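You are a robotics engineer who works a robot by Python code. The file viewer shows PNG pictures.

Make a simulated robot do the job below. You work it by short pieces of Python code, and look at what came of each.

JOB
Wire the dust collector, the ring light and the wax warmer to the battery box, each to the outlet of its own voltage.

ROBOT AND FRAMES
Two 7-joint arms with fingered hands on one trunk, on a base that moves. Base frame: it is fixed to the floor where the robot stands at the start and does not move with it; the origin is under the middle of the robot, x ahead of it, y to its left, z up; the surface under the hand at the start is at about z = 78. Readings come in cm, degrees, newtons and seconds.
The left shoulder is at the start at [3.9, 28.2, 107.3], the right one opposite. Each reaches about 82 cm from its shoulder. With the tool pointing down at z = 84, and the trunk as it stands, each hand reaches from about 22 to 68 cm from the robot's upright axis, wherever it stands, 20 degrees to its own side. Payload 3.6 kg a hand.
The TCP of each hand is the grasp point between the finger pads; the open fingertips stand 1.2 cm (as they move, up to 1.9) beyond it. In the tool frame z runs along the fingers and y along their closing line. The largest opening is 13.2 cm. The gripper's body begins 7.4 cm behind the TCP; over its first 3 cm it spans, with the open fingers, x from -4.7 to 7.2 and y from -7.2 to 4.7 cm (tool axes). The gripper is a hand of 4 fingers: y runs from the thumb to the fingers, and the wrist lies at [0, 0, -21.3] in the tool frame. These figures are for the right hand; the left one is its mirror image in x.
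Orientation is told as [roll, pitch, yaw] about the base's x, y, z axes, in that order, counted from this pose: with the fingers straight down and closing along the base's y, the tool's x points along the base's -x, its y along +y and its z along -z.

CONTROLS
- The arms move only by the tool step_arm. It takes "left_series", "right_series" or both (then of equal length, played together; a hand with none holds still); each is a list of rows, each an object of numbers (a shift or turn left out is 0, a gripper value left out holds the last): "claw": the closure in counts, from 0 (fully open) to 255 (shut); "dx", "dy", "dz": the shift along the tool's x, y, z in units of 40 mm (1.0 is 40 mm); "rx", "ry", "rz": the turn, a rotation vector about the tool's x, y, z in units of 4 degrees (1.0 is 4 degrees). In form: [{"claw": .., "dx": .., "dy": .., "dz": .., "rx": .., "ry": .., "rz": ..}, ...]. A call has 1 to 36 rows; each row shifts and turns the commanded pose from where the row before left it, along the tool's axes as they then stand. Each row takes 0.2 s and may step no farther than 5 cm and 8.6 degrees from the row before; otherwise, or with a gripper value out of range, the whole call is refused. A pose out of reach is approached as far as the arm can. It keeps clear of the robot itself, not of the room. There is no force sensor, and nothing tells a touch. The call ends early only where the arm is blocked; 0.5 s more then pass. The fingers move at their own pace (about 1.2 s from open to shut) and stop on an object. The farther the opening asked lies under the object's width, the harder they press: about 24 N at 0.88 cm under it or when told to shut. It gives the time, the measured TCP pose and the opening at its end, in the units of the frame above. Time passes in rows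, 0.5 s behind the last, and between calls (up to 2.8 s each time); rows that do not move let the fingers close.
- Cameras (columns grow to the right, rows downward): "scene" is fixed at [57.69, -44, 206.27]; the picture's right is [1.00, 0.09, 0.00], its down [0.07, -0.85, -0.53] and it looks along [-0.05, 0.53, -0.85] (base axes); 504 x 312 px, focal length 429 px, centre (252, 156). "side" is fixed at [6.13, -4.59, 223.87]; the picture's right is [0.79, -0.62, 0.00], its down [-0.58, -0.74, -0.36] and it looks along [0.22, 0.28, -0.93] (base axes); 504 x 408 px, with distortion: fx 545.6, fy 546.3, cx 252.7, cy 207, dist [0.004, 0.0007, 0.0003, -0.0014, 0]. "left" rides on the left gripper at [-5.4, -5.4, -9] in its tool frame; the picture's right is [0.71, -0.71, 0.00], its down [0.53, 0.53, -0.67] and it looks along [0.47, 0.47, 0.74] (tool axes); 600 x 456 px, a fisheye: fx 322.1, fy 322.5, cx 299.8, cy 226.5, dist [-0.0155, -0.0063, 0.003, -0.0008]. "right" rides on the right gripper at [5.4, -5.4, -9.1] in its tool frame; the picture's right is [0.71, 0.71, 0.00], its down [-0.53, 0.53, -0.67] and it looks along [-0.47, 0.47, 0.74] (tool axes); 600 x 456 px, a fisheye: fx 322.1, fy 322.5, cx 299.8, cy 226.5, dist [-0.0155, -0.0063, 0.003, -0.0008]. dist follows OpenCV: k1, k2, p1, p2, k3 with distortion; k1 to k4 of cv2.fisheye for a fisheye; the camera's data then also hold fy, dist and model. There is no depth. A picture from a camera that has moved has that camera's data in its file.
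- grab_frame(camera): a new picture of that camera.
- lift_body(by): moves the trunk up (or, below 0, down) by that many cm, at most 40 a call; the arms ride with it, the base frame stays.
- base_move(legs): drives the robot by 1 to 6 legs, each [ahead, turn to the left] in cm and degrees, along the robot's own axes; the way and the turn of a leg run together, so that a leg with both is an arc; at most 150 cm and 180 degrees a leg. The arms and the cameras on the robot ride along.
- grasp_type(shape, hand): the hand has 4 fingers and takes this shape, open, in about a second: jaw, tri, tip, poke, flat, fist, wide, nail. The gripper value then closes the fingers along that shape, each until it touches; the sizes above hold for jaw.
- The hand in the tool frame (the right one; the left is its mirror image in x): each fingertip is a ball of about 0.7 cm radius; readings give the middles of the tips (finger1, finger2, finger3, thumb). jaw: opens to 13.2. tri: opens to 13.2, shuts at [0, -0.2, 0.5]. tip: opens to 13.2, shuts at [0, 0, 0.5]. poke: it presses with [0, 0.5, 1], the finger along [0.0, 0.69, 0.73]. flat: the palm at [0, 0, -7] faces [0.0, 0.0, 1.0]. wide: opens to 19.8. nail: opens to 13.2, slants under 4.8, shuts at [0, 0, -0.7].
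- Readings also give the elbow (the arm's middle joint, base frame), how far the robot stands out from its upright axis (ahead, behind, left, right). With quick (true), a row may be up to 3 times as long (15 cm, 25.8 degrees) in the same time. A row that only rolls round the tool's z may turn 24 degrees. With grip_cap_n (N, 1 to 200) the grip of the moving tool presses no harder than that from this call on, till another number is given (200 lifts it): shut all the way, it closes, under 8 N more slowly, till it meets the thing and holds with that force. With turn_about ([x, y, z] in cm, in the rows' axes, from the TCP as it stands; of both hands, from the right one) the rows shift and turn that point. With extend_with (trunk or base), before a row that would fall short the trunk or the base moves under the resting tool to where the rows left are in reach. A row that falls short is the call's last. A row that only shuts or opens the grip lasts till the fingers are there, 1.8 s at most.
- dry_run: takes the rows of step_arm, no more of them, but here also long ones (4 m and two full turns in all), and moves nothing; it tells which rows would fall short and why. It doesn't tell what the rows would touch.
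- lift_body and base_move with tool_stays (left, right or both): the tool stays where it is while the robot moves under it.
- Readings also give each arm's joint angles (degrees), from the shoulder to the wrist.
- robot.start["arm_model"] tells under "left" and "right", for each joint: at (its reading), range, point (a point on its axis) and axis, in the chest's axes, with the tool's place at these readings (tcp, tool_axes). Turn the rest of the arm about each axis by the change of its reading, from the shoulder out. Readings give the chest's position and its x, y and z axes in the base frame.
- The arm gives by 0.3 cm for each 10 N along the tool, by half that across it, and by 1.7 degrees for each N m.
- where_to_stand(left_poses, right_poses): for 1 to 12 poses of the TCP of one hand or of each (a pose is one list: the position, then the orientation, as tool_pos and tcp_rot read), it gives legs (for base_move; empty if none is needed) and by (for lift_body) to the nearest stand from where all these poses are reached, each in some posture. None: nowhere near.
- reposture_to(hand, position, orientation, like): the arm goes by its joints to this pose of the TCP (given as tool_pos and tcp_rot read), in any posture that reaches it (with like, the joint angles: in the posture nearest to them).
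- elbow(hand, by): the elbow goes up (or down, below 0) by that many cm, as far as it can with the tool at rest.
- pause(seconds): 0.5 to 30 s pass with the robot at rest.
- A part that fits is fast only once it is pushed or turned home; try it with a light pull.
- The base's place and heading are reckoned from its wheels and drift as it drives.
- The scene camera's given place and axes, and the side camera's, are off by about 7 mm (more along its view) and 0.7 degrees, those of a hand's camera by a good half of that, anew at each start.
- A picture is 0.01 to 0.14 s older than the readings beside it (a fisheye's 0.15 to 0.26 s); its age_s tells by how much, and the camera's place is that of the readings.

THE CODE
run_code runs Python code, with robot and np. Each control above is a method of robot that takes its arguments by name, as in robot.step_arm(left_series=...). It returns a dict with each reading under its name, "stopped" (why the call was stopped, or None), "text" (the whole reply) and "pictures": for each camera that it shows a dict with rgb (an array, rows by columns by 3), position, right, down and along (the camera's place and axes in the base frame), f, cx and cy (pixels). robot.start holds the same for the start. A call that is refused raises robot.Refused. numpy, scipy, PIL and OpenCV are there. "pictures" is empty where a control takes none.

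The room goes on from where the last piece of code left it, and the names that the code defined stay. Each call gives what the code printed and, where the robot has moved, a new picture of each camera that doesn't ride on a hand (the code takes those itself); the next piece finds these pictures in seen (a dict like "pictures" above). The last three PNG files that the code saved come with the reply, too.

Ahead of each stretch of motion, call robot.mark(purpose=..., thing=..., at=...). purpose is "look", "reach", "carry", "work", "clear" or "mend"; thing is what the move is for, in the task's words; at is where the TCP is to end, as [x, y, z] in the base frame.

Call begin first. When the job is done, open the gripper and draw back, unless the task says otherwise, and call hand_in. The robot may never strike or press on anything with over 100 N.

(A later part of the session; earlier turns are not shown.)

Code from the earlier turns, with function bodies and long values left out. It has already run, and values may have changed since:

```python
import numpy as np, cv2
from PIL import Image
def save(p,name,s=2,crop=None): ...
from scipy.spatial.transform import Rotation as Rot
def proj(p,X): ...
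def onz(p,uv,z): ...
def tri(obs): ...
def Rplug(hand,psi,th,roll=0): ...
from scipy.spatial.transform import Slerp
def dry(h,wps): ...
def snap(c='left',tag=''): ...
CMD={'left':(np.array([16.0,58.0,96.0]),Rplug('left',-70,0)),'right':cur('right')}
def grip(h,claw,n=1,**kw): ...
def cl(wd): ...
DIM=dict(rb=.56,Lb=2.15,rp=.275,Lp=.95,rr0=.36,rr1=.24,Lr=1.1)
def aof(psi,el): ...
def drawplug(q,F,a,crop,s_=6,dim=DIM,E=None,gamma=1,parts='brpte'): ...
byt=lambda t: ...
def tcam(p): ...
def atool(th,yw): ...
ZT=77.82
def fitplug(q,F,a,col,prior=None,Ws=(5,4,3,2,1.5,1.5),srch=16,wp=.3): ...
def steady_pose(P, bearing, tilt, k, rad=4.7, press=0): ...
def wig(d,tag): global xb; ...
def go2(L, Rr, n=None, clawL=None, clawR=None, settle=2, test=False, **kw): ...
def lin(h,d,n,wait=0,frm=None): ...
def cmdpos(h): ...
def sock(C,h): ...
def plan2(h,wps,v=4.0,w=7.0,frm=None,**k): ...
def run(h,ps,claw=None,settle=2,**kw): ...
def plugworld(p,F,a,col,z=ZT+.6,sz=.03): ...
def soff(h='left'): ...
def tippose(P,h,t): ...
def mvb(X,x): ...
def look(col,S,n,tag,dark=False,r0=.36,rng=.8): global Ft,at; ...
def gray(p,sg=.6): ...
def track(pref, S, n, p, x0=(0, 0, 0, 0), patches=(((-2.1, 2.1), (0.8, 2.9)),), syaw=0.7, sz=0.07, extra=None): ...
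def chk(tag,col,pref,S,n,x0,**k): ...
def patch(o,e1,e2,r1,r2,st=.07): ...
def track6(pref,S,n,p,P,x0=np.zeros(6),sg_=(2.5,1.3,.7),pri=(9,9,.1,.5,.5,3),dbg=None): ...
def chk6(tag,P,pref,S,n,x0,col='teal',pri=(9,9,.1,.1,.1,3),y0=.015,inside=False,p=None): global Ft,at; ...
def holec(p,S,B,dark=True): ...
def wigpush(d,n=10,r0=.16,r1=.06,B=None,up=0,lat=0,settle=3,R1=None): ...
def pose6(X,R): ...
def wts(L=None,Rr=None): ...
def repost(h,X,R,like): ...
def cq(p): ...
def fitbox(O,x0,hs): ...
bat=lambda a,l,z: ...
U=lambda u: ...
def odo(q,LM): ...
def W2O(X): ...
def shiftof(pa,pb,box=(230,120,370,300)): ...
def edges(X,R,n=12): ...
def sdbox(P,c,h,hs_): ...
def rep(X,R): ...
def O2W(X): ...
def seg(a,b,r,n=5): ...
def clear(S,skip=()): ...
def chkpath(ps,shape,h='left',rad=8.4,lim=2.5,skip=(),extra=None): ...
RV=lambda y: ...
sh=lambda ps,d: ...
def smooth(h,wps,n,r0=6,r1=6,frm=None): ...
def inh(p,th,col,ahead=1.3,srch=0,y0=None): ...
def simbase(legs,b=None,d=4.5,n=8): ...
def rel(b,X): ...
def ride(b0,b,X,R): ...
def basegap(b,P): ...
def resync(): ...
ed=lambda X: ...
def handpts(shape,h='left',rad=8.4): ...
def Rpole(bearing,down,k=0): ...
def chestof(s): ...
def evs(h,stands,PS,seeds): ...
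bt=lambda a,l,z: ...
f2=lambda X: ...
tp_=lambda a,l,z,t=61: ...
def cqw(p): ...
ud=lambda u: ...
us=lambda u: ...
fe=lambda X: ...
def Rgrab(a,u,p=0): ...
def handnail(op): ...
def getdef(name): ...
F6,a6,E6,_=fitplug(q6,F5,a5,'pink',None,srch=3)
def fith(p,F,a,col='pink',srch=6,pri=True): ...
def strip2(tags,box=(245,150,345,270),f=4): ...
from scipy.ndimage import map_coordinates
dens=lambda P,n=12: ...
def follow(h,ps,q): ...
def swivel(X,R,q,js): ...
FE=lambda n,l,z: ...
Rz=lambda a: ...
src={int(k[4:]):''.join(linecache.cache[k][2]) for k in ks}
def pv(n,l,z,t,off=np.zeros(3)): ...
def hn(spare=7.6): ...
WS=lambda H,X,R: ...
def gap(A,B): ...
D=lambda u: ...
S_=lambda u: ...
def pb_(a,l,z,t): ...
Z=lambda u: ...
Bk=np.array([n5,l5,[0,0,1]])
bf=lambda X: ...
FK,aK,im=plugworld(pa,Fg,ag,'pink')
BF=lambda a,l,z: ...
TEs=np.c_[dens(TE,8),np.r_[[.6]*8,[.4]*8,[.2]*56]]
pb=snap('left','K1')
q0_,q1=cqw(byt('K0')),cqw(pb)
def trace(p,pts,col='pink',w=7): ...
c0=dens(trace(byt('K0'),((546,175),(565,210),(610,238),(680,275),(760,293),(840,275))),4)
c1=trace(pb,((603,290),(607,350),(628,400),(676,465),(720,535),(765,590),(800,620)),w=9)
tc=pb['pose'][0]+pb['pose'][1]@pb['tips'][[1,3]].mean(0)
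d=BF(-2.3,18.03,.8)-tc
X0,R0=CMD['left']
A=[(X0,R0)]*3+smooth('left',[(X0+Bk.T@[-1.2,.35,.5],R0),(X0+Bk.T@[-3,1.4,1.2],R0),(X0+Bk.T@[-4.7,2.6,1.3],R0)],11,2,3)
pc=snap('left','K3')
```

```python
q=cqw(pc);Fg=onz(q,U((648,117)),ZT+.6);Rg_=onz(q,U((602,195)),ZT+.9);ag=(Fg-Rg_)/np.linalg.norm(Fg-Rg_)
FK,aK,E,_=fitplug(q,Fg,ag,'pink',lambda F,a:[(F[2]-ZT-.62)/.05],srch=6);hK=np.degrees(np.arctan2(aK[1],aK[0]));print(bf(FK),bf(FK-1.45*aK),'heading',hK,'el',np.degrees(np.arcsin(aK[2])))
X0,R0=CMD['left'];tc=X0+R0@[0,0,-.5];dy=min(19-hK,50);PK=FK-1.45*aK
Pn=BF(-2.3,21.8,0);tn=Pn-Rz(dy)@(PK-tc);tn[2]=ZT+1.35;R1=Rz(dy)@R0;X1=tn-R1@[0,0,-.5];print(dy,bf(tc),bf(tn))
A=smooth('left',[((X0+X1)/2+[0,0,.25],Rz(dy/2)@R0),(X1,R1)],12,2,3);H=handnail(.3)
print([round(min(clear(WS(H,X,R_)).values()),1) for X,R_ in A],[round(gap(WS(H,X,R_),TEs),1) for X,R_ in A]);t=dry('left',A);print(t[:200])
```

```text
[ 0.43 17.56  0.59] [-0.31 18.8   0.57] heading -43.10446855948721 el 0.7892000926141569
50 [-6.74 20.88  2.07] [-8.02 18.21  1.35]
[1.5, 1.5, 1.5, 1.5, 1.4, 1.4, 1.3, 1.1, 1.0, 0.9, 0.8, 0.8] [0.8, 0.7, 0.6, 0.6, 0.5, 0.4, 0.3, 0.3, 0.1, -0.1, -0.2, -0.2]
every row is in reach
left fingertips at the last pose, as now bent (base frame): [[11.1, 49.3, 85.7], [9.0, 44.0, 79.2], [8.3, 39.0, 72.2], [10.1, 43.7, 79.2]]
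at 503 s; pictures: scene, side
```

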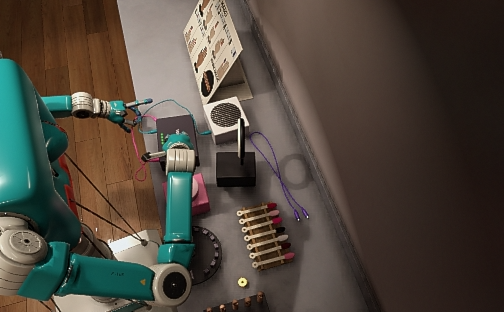

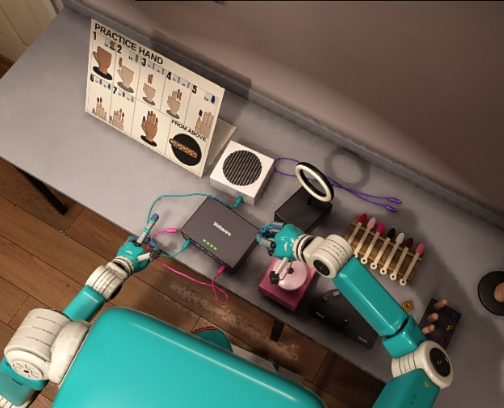

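```python
X1=X1+Bk.T@[.5,.2,.3]
A=smooth('left',[((X0+X1)/2+[0,0,.15],Rz(dy/2)@R0),(X1,R1)],12,2,3)
run('left',A,settle=1)
pc=snap('left','K4')
run('left',[(X1,R1)]*3,claw=[cl(.6),cl(1.5),cl(2.6)],settle=3)
pe=snap('left','K5');save(pc,'a.png',2);save(pe,'c.png',2)
```

```text
stopped: None | t 506.2 left [10.07, 44.36, 79.1] [0.0, -51.8, 75.3] w 0.02 q [-22.6, -7.2, -14.3, 106.1, -56.8, -57.9, 156.7] elbow [-20.33, 16.87, 97.53] chest [-2.93, 0.27, 126.68]
["left joints allow a turn about the tool's z of: [360.0, 0.0]"]
  lag [-0.09 -0.12 -0.06] [-0.19  0.05  0.3 ] tips [[-8.67, -0.03, -0.1], [-0.03, 0.77, -0.49], [8.65, 0.02, -0.18], [0.06, -0.51, -0.5]]
stopped: None | t 508.4 left [10.11, 44.38, 79.13] [-0.1, -51.6, 75.4] w 2.63 q [-22.6, -7.2, -14.3, 106.2, -56.7, -57.9, 156.6] elbow [-20.33, 16.87, 97.53] chest [-2.94, 0.28, 126.68]
["left joints allow a turn about the tool's z of: [360.0, 0.0]"]
  lag [-0.05 -0.1  -0.03] [-0.4   0.04  0.32] tips [[-9.59, 0.02, -0.94], [0.0, 1.99, -0.71], [9.54, 0.05, -0.79], [-0.01, -1.99, -0.69]]
at 508 s; pictures: scene, side, a.png, c.png
```

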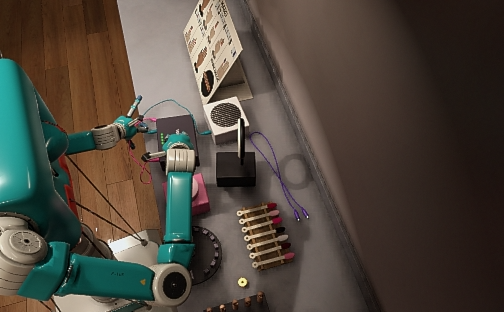

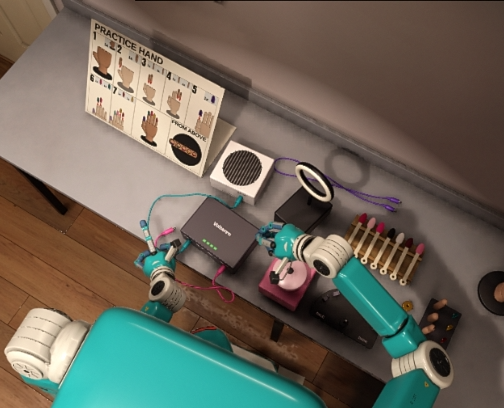

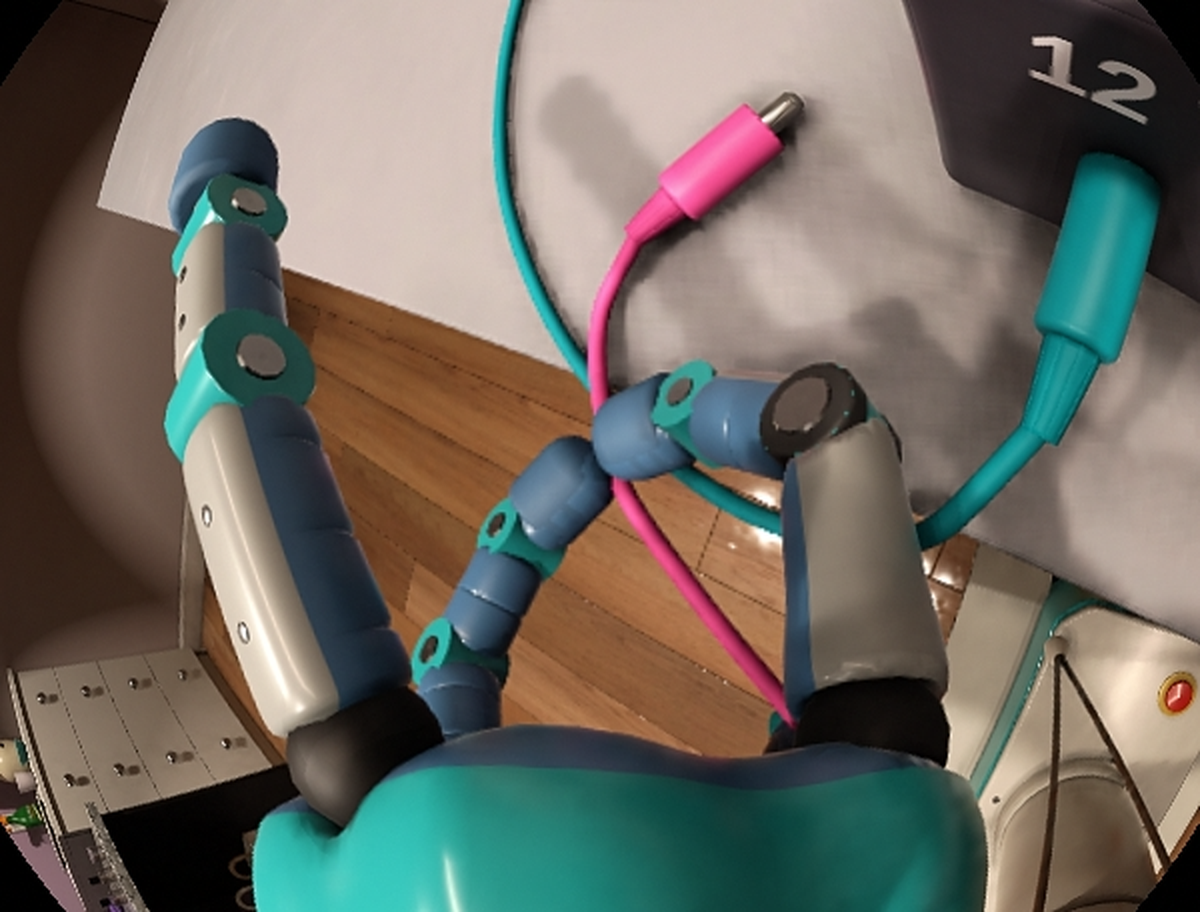

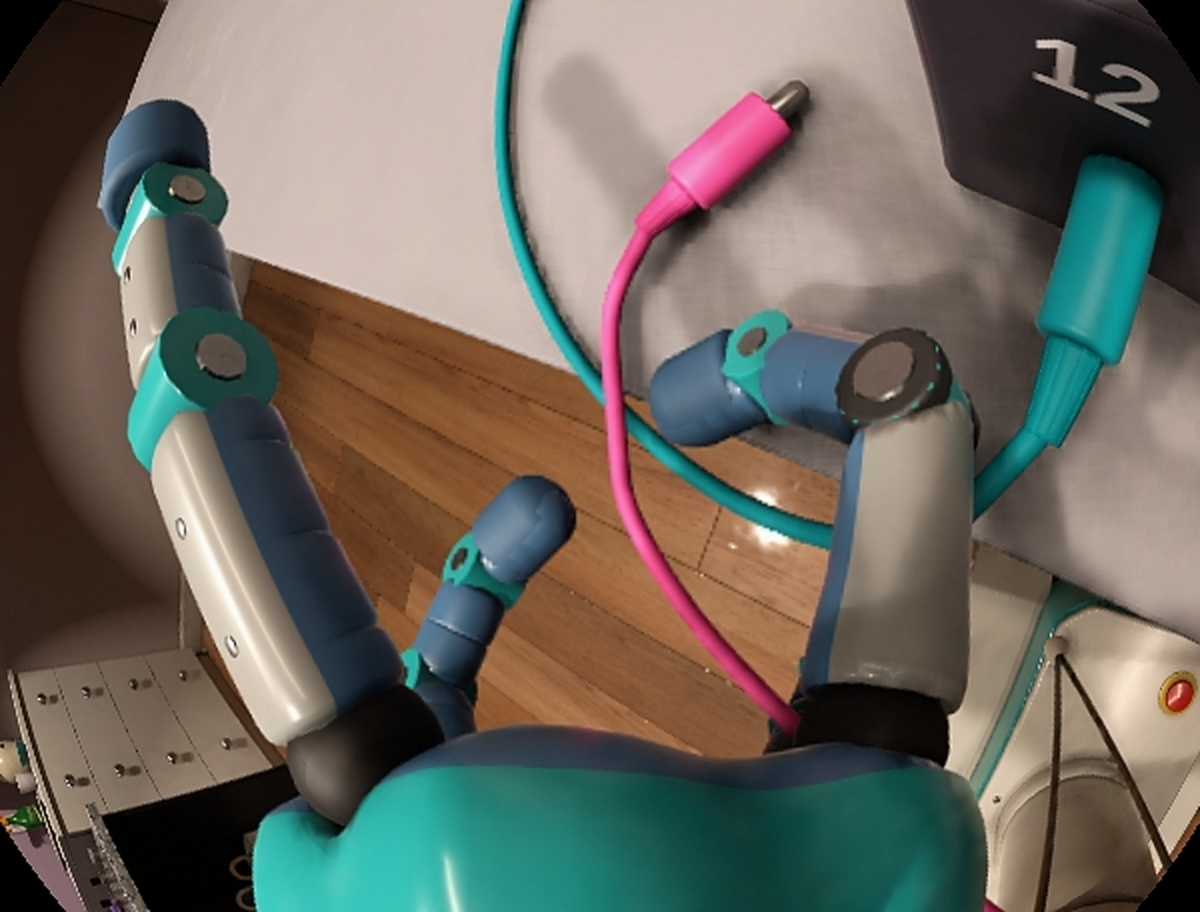

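```python
q=cqw(pe);Fg=onz(q,U((772,113)),ZT+.6);Rg_=onz(q,U((688,188)),ZT+.7);ag=(Fg-Rg_)/np.linalg.norm(Fg-Rg_)
FK,aK,E,_=fitplug(q,Fg,ag,'pink',lambda F,a:[(F[2]-ZT-.6)/.03],srch=6);hK=np.degrees(np.arctan2(aK[1],aK[0]));print(bf(FK),bf(FK-1.45*aK),fe(FK-1.45*aK),'heading',hK,'el',np.degrees(np.arcsin(aK[2])))
pd=snap('side','d23');ps_=snap('scene','s23');save(pd,'b.png',10,(130,210,250,320));save(ps_,'a.png',10,(95,100,185,195))
qd=cqw(pd);qs=cqw(ps_);tp,tR=pe['pose'];print('rear finger',[bf(tp+tR@np.array(v)) for v in((9.5,0,-.8),(7,0,-4),(3.1,0,-7.5))])
print('cord if z=0..',[[bf(onz(q,U(u),ZT+z)).tolist() for z in(-1,0,1,2)] for u in((640,540),(720,650),(790,725))])
for X in (tp+tR@np.array([9.5,0,-.8]),tp+tR@np.array([7,0,-4.])): print((proj(qd,X)[0]-[130,210])*10,(proj(qs,X)[0]-[95,100])*10,proj(q,X)*2)
```

```text
[ 0.04 18.69  0.59] [-1.24 19.36  0.61] [  5.2 -11.8   0.6] heading -11.432855468256001 el -0.9843103645662024
rear finger [array([-10.77,  13.07,  -5.66]), array([-11.26,  12.25,  -1.72]), array([-11.43,  11.97,   3.51])]
cord if z=0.. [[[-9.58, 18.26, -1.0], [-9.17, 17.82, 0.0], [-8.76, 17.38, 1.0], [-8.35, 16.94, 2.0]], [[-10.71, 15.34, -1.0], [-10.21, 15.13, 0.0], [-9.71, 14.92, 1.0], [-9.21, 14.71, 2.0]], [[-11.27, 13.08, -1.0], [-10.73, 13.05, 0.0], [-10.18, 13.01, 1.0], [-9.64, 12.98, 2.0]]]
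[376.13 657.55] [387.84 468.39] [[847.62 647.62]]
[366.9  655.56] [351.09 430.08] [[828.38 731.78]]
at 508 s; pictures: b.png, a.png
```

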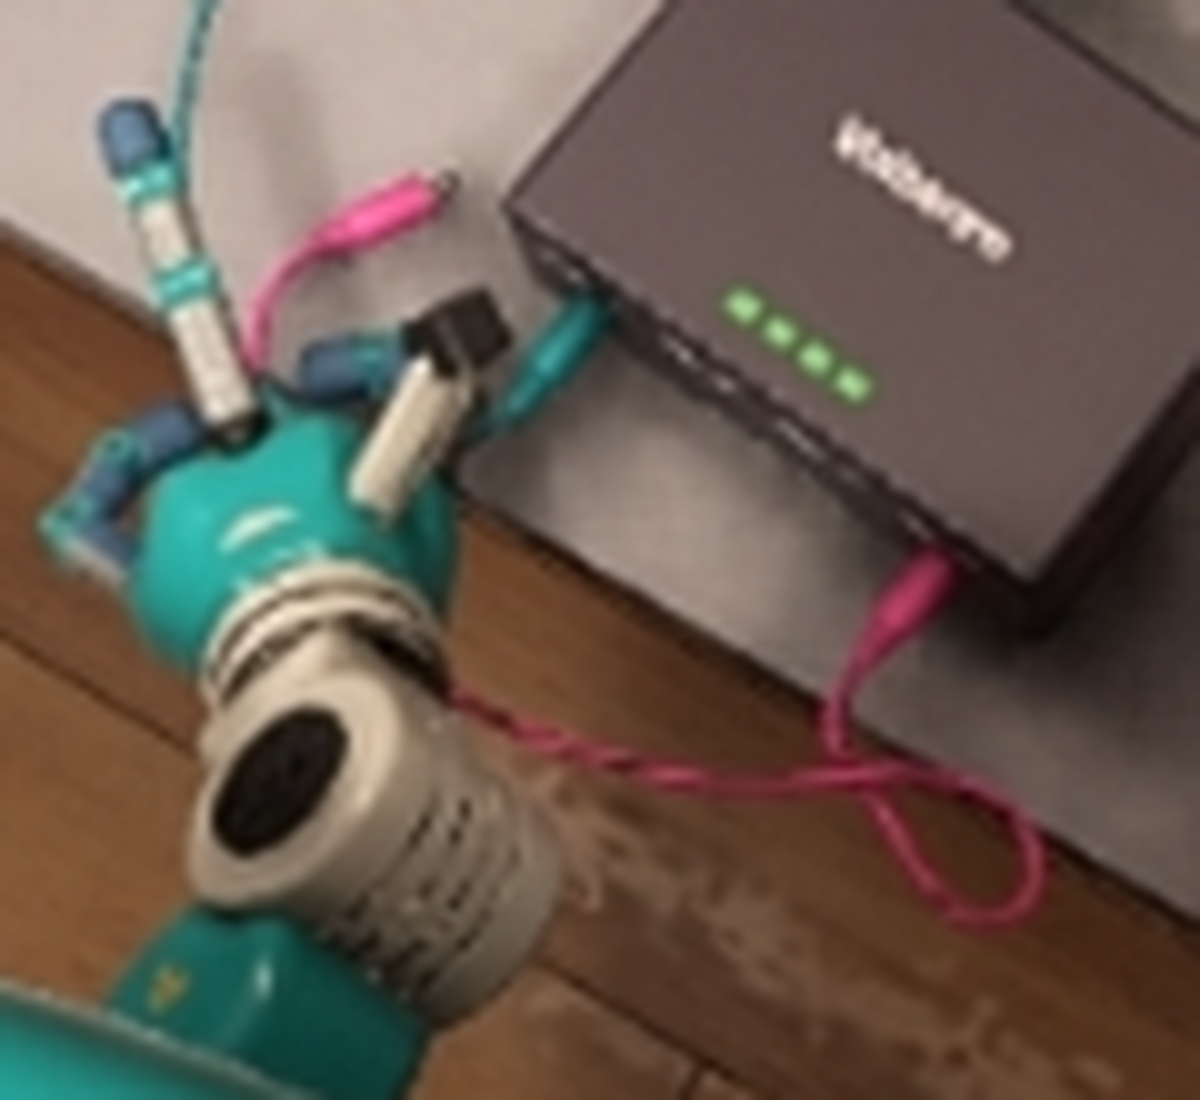

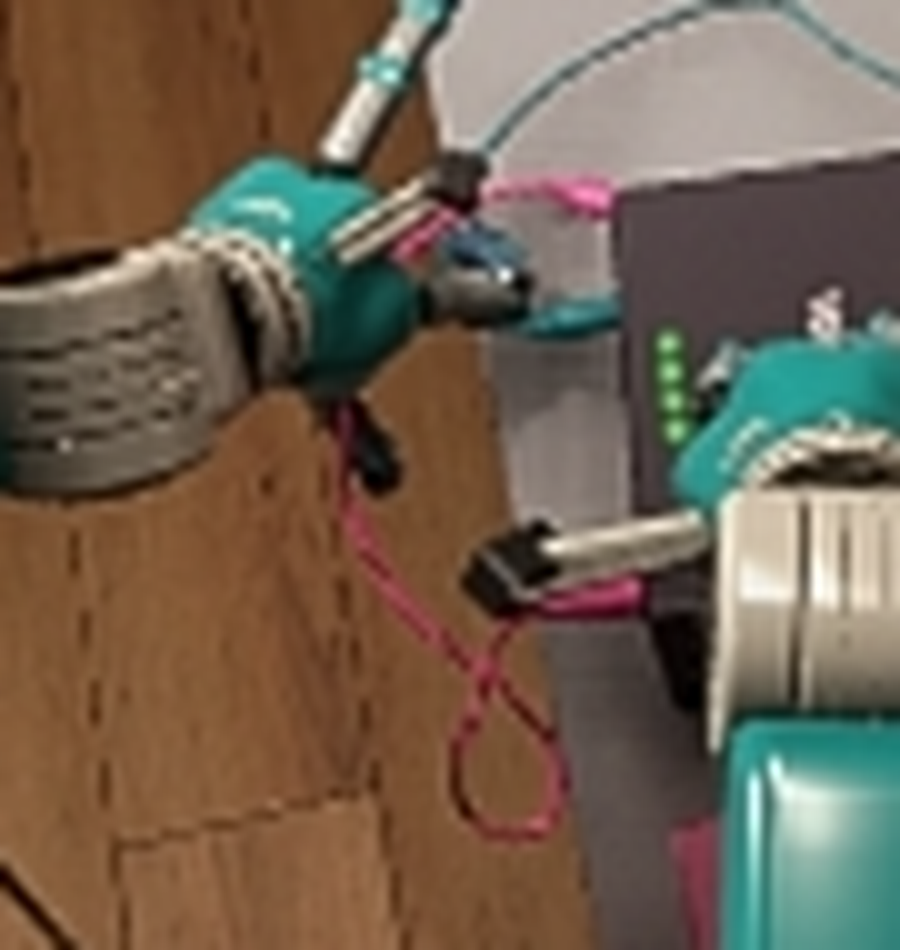

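```python
def FtOf(p,off=-.08,ahead=1.42,y=.02): a=atool(p,0);return np.array([0,y,-.3])+ahead*a+off*np.array([a[2],0,-a[0]]),a
PK=FK-1.42*aof(hK,0);hG=-1;RG=Rplug('left',hG,53);F2,a2=FtOf(53);XG=PK-RG@(F2-1.42*a2)
tq=lambda a,l,z,h:(BF(a,l,z)-Rplug('left',h,52)@[0,0,-.5],Rplug('left',h,52))
A=smooth('left',[tq(-7,18.3,2.5,62),tq(-5.8,18.8,2.7,30),tq(-3.6,19.7,2.5,6),(XG+[0,0,1.6]-.25*aof(hG,0),RG)],17,2,4)
H=handnail(2.6);PC=dens(np.array([BF(*v) for v in((-4.5,20.8,.3),(-7,20,.8),(-8.8,17.4,.8),(-10.2,13,1),(-10,8,1.5))]),8);PC=np.c_[PC,PC[:,0]*0+.2]
print([round(min(clear(WS(H,X,R_)).values()),1) for X,R_ in A+[(XG,RG)]]);print('teal',[round(gap(WS(H,X,R_),TEs),1) for X,R_ in A+[(XG,RG)]]);print('pink',[round(gap(WS(H,X,R_),PC),1) for X,R_ in A+[(XG,RG)]]);t=dry('left',A+[(XG,RG)]);print(t[:100]);assert 'every' in t
robot.mark(purpose='reach',thing='pink plug for the ring light',at=[float(v) for v in XG])
run('left',A,settle=3)
pf=snap('left','K6');save(pf,'c.png',2);F6,a6,im=plugworld(pf,FK,aK,'pink');Image.fromarray(im).save('a.png');print(bf(F6),[bf(tri([(cqw(pe),proj(cqw(pe),FK-s*aK)[0]),(cqw(pf),proj(cqw(pf),F6-s*a6)[0])])[0]) for s in(0,2.3)])
```

```text
[1.2, 1.5, 1.9, 2.1, 2.1, 2.1, 2.1, 2.1, 2.0, 2.0, 1.6, 1.4, 0.9, 0.4, 0.5, 0.3, 0.2, 0.1]
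teal [0.2, 0.2, 0.3, 0.5, 0.6, 0.5, 0.6, 0.8, 0.9, 1.0, 1.1, 1.1, 1.2, 1.3, 1.2, 1.2, 1.2, 0.1]
pink [0.5, 0.8, 1.2, 1.2, 1.2, 1.3, 1.4, 1.5, 1.6, 1.7, 1.9, 2.1, 2.3, 2.1, 1.8, 1.7, 1.6, 1.3]
every row is in reach
left fingertips at the last pose, as now bent (base frame): [[21.1, 46.6, 86.4
Traceback (most recent call last):
  File "code293", line 8, in <module>
    run('left',A,settle=3)
    ~~~^^^^^^^^^^^^^^^^^^^
  File "code108", line 8, in run
    r=robot.step_arm(**{h+'_series':rows},**kw);upd(r);CMD[h]=(np.array(ps[-1][0],float),ps[-1][1]);show(r,h)
Refused: row 4 steps farther than a row can; nothing moved
at 508 s; pictures: scene, side
```

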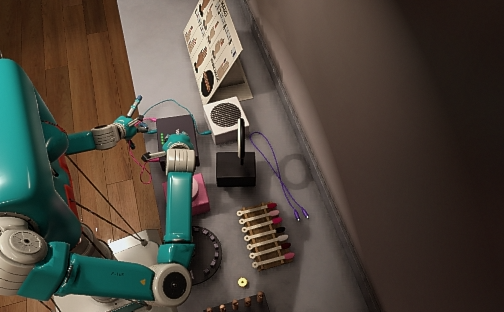

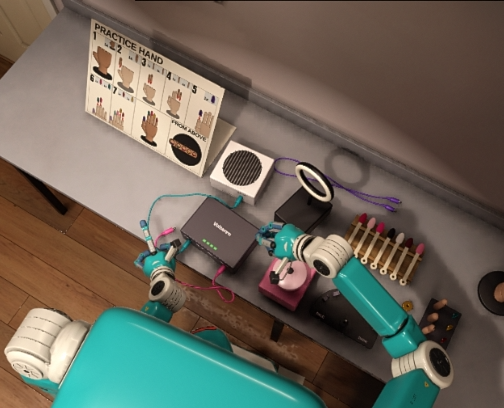

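```python
def smooth2(h,wps,v=2.0,w=7.0,r0=2,r1=3,frm=None):
    from scipy.interpolate import CubicSpline
    p0,R0=frm or CMD[h];P=np.array([p0]+[np.array(a,float) for a,_ in wps]);Rs=Rot.from_matrix(np.array([R0]+[b for _,b in wps]))
    c=np.maximum(np.linalg.norm(np.diff(P,axis=0),axis=1)/v,np.degrees((Rs[1:]*Rs[:-1].inv()).magnitude())/w);t=np.r_[0,np.cumsum(np.maximum(c,.3))]
    n=int(np.ceil(t[-1]+(r0+r1)/2));fp=CubicSpline(t,P,bc_type='natural') if len(t)>2 else (lambda x:P[0]+np.outer(x/t[-1],P[1]-P[0]))
    sp=np.minimum(1,np.minimum((np.arange(n)+.5)/max(r0,.5),(n-np.arange(n)-.5)/max(r1,.5)));tt=np.minimum(np.cumsum(sp)/sp.sum()*t[-1],t[-1])
    return list(zip(fp(tt),Slerp(t,Rs)(tt).as_matrix()))
A=smooth2('left',[tq(-7,18.3,2.5,62),tq(-5.8,18.8,2.7,30),tq(-3.8,19.7,2.5,6),(XG+[0,0,1.6]-.8*aof(hG,0),RG)],v=1,w=7.5)
print(len(A),[round(min(clear(WS(H,X,R_)).values()),1) for X,R_ in A])
run('left',A,settle=3)
pf=snap('left','K6');save(pf,'c.png',2);F6,a6,im=plugworld(pf,FK,aK,'pink');Image.fromarray(im).save('a.png');print(bf(F6),[bf(tri([(cqw(pe),proj(cqw(pe),FK-s*aK)[0]),(cqw(pf),proj(cqw(pf),F6-s*a6)[0])])[0]) for s in(0,2.3)])
```

```text
14 [1.2, 1.6, 2.0, 2.2, 2.3, 2.2, 2.2, 2.1, 2.1, 2.0, 1.6, 1.1, 0.5, 0.6]
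stopped: None | t 511.9 left [15.19, 46.81, 79.69] [-0.4, -52.7, -0.4] w 2.63 q [-2.1, 57.2, -42.7, 102.3, 10.4, -11.0, 125.6] elbow [-26.75, 48.33, 108.27] chest [-2.92, 0.3, 126.69]
["left joints allow a turn about the tool's z of: [360.0, -150.0]"]
  lag [-0.11  0.09 -0.06] [-0.24  0.3   0.28] tips [[-9.59, 0.02, -0.94], [0.0, 1.99, -0.71], [9.54, 0.05, -0.79], [-0.01, -1.99, -0.69]]
K6 F [17.5  46.14 78.42] heading -15.5 el -0.3
[ 0.2  18.32  0.6 ] [array([-0.41, 18.07,  1.65]), array([-2.18, 19.19,  1.51])]
at 512 s; pictures: scene, side, c.png, a.png
```

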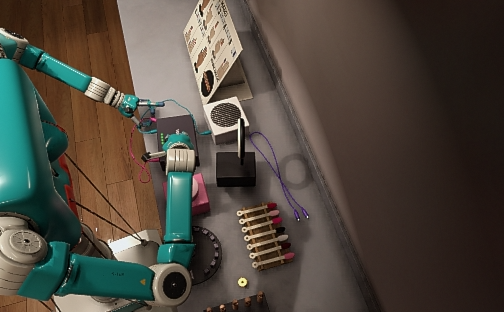

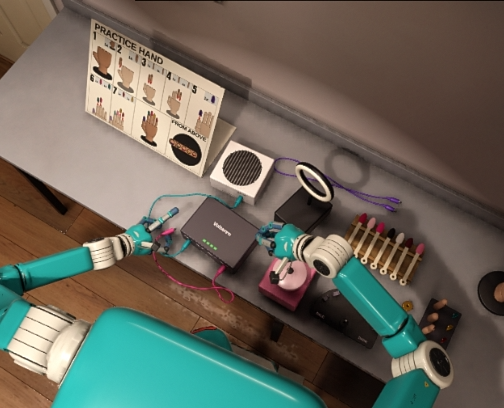

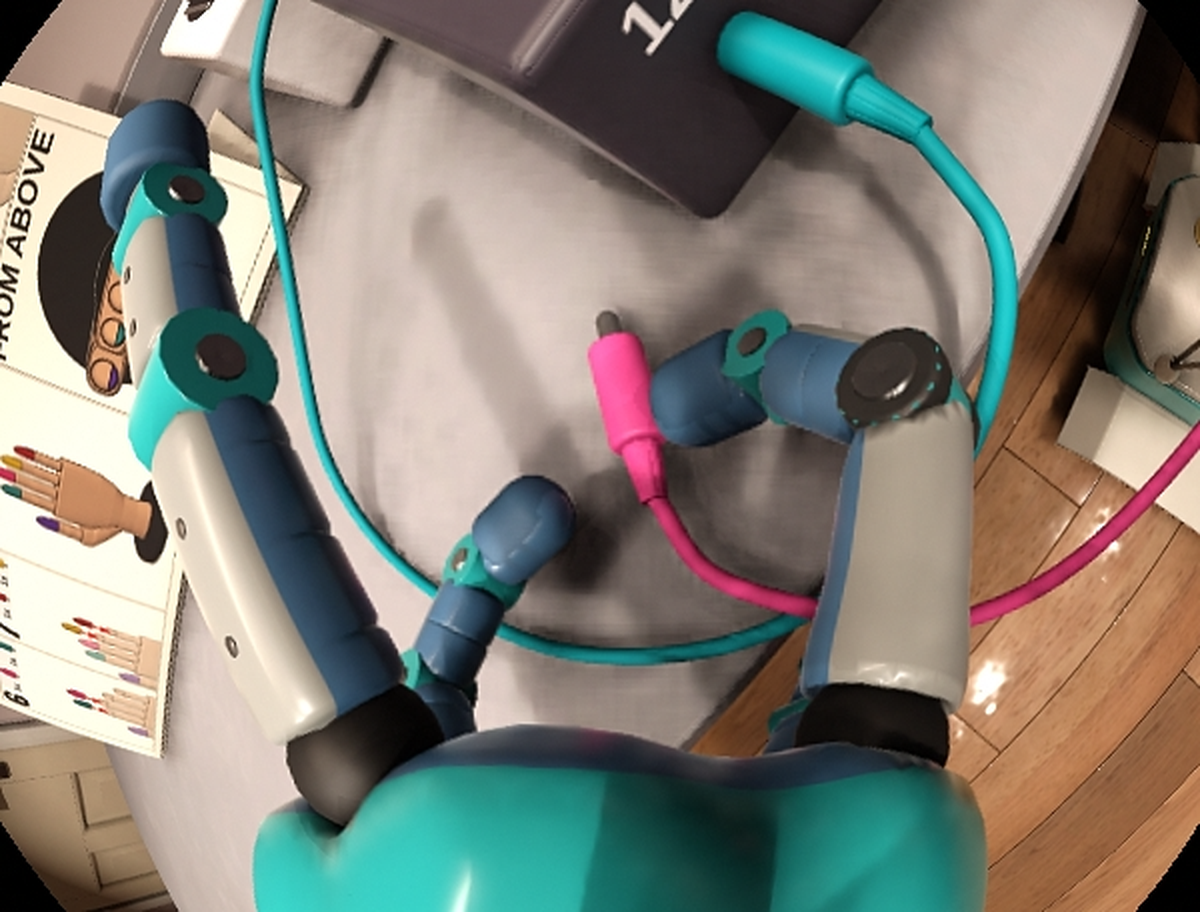

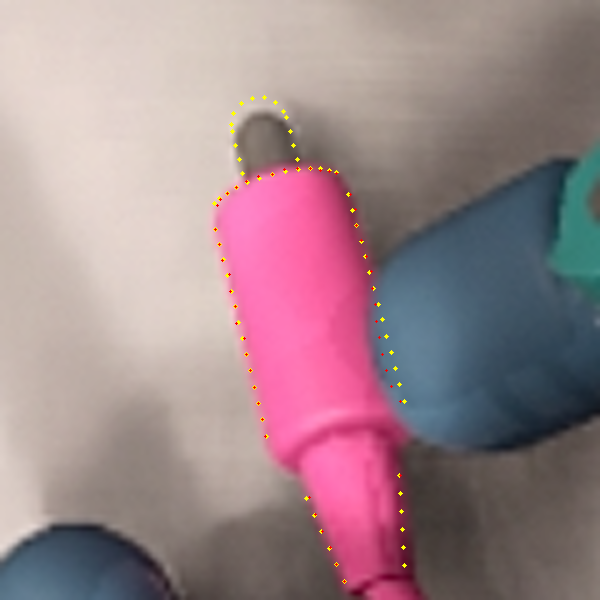

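```python
q=cqw(pf)
for el in (0,-8,-14):
    F_,a_,E,_=fitplug(q,F6,aof(-15,el),'pink',lambda F,a:[(F[2]-ZT-.6)/.03],srch=3);print(bf(F_),bf(F_-1.42*a_),'heading %.1f el %.1f'%(np.degrees(np.arctan2(a_[1],a_[0])),np.degrees(np.arcsin(a_[2]))),E[2].sum().round(1))
Image.fromarray(drawplug(q,F_,a_,(265,140,365,265),7,DIM,E,gamma=.8)).save('a.png')
print('edge',[fe(onz(q,U(u),ZT)).round(2).tolist() for u in((690,750),(745,690),(790,632),(1030,262),(1135,20))],fe(F_-1.42*a_))
```

```text
[ 0.13 18.36  0.6 ] [-1.13 18.98  0.82] heading -10.4 el -8.8 49.5
[ 0.13 18.36  0.6 ] [-1.13 18.99  0.81] heading -10.6 el -8.7 49.6
[ 0.13 18.36  0.6 ] [-1.13 18.99  0.81] heading -10.6 el -8.6 49.7
edge [[-0.2, -6.6, 0.0], [-0.2, -8.7, 0.0], [-0.1, -10.4, 0.0], [0.0, -19.0, 0.0], [0.0, -25.8, 0.0]] [  5.3 -12.2   0.8]
at 512 s; pictures: a.png
```

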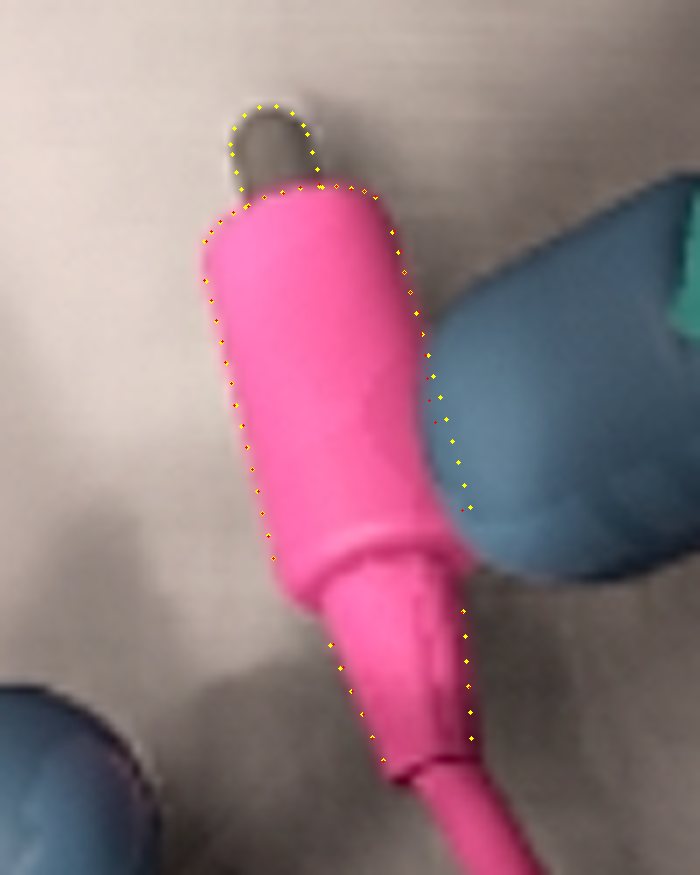

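```python
PK=F_-1.42*a_;hG=-2;RG=Rplug('left',hG,47.5);F2,a2=FtOf(56,off=-.06);off=pf['pose'][0]-CMD['left'][0];off=off*.6
XG=PK-RG@(F2-1.42*a2)-off;A=smooth2('left',[(XG+[0,0,.7]-.15*aof(hG,0),RG),(XG,RG)],v=.5,w=3,r0=1,r1=2);H=handnail(2.4)
print(len(A),[round(min(clear(WS(H,X,R_)).values()),1) for X,R_ in A])
run('left',A,claw=np.linspace(cl(2.6),cl(2.1),len(A)),settle=1)
grip('left',255,n=4,grip_cap_n=7)
pg=snap('left','K closed');Ft,at,im=fith(pg,F2,a2,srch=8);Image.fromarray(im).save('a.png');save(pg,'c.png',2)
```

```text
6 [0.5, 0.5, 0.4, 0.3, 0.3, 0.3]
stopped: None | t 513.6 left [16.38, 46.37, 78.38] [0.0, -47.4, -1.7] w 2.05 q [5.3, 58.1, -50.0, 100.8, 15.2, -15.8, 125.0] elbow [-23.35, 49.95, 108.7] chest [-2.93, 0.3, 126.69]
["left joints allow a turn about the tool's z of: [360.0, -150.0]"]
  lag [ 0.03 -0.   -0.01] [0.  0.1 0.3] tips [[-9.32, 0.03, -0.72], [0.02, 1.68, -0.7], [9.32, 0.02, -0.69], [0.02, -1.66, -0.62]]
stopped: None | t 515.2 left [16.36, 46.37, 78.36] [-0.1, -47.3, -1.7] w 0.94 q [5.3, 58.1, -50.0, 100.8, 15.2, -15.8, 125.0] elbow [-23.35, 49.95, 108.7] chest [-2.93, 0.29, 126.69]
["left joints allow a turn about the tool's z of: [360.0, -150.0]"]
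[[-8.64, 0.01, -0.03], [0.0, 1.01, -0.75], [8.99, 0.0, -0.44], [0.03, -1.1, -0.64]]
K closed F [-0.84 -0.06  0.61] pitch 61.6 yaw -0.5 offset -0.31 ahead 1.20 y -0.05 width 0.71 score 49
at 515 s; pictures: scene, side, a.png, c.png
```

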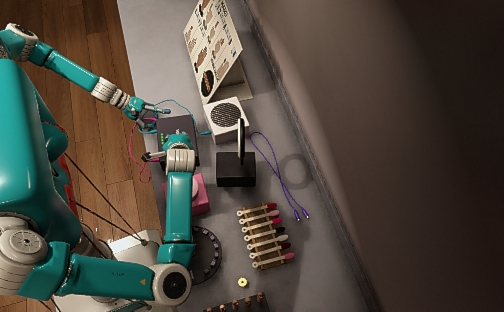

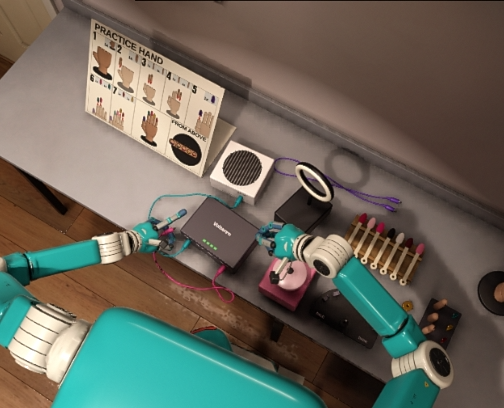

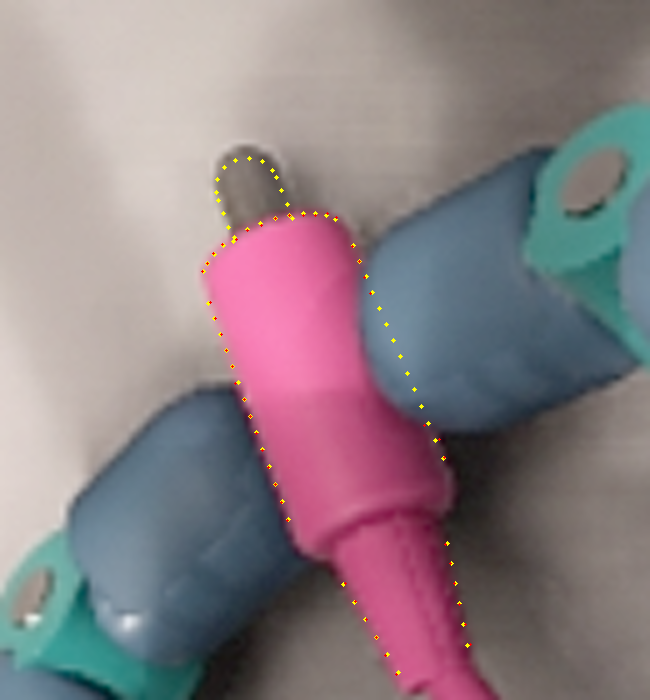

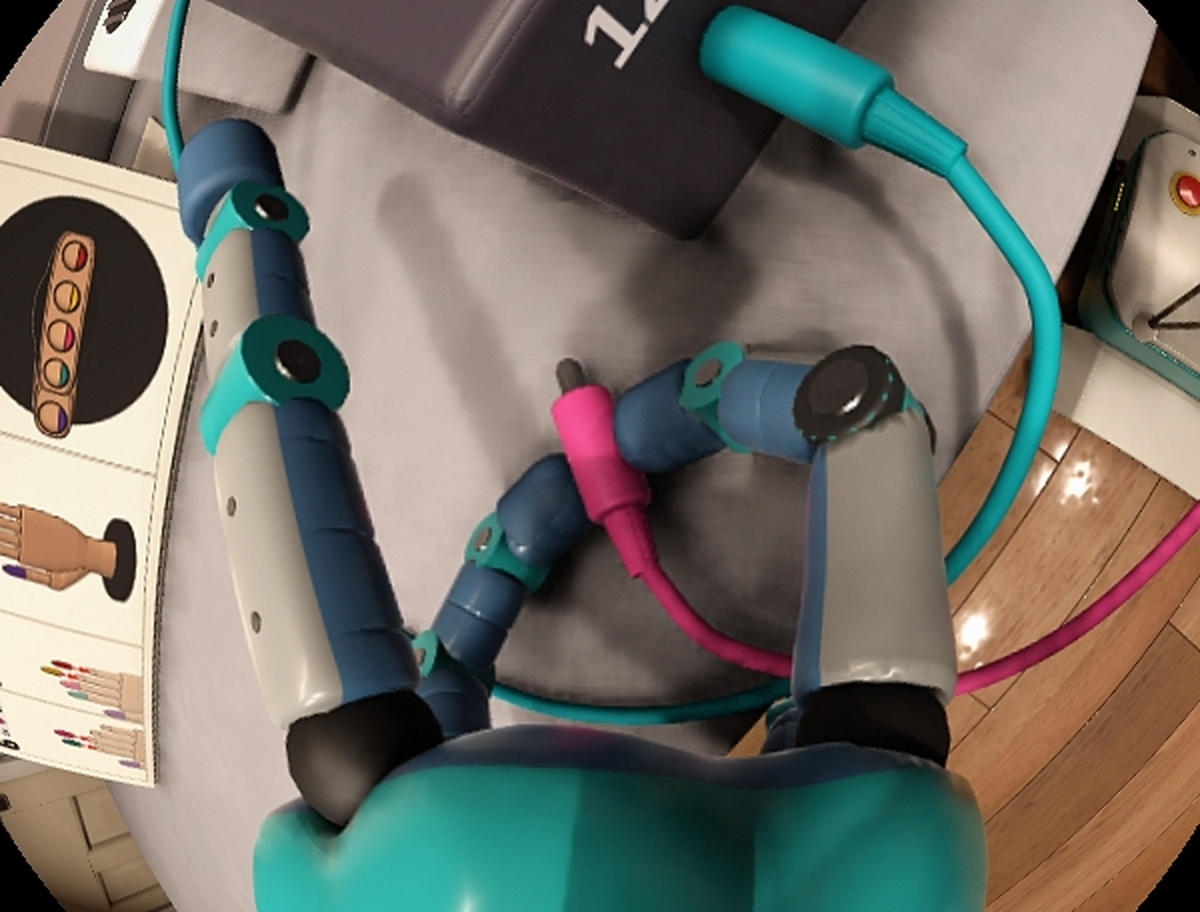

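```python
pr=snap('right','R0');ps_=snap('scene','s24');pd=snap('side','d24');save(pr,'c.png',2);save(ps_,'a.png',9,(170,100,300,220));save(pd,'b.png',9,(230,140,360,280))
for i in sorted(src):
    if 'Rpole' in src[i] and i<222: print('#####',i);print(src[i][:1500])
```

```text
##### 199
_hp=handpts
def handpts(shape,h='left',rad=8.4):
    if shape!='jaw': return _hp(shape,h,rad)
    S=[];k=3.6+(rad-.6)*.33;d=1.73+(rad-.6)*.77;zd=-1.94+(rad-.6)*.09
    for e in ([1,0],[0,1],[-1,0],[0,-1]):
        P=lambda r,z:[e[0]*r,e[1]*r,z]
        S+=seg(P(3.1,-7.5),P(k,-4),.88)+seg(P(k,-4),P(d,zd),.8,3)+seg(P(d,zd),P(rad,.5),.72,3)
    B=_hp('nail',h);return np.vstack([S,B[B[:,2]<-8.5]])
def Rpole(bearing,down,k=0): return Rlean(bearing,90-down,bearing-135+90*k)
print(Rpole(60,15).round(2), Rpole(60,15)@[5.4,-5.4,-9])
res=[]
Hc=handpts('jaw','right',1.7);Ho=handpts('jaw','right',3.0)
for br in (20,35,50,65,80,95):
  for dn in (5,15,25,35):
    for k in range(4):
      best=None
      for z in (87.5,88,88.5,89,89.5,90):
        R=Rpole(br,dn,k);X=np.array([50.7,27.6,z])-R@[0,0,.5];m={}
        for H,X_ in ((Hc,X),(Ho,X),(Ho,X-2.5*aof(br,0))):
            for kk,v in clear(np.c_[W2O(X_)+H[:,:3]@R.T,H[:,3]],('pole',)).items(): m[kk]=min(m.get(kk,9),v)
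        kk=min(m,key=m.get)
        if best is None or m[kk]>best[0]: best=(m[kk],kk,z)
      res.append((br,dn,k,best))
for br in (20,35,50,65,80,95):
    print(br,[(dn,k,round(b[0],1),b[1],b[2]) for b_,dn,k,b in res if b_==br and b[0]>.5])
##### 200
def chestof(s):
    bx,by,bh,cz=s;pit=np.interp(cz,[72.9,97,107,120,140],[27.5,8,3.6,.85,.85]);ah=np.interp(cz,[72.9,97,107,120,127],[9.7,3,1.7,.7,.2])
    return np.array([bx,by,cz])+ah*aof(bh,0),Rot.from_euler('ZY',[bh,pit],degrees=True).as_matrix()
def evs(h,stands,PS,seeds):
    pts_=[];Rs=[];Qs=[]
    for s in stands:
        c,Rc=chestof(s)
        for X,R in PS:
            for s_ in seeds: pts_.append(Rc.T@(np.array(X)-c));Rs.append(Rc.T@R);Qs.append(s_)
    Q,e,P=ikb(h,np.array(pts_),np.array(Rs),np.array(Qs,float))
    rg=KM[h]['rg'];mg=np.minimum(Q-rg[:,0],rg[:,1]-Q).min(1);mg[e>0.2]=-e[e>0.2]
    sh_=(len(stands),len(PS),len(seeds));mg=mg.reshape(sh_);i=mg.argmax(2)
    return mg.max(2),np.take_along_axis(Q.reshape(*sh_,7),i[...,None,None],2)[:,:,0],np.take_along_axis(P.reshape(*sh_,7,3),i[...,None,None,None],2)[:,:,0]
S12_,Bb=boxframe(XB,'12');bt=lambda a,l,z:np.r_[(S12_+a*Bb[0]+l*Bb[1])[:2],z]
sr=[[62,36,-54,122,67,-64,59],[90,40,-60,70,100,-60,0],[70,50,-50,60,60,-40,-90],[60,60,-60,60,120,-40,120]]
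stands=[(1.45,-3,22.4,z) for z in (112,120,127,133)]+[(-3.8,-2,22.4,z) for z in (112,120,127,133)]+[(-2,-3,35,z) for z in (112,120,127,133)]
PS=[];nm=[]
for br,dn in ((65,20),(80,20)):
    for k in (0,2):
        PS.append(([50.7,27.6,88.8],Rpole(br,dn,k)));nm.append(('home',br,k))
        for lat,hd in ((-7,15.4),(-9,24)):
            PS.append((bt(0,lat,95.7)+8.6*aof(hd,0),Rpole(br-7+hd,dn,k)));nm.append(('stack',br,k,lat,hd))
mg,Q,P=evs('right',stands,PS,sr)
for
at 515 s; pictures: c.png, a.png, b.png
```

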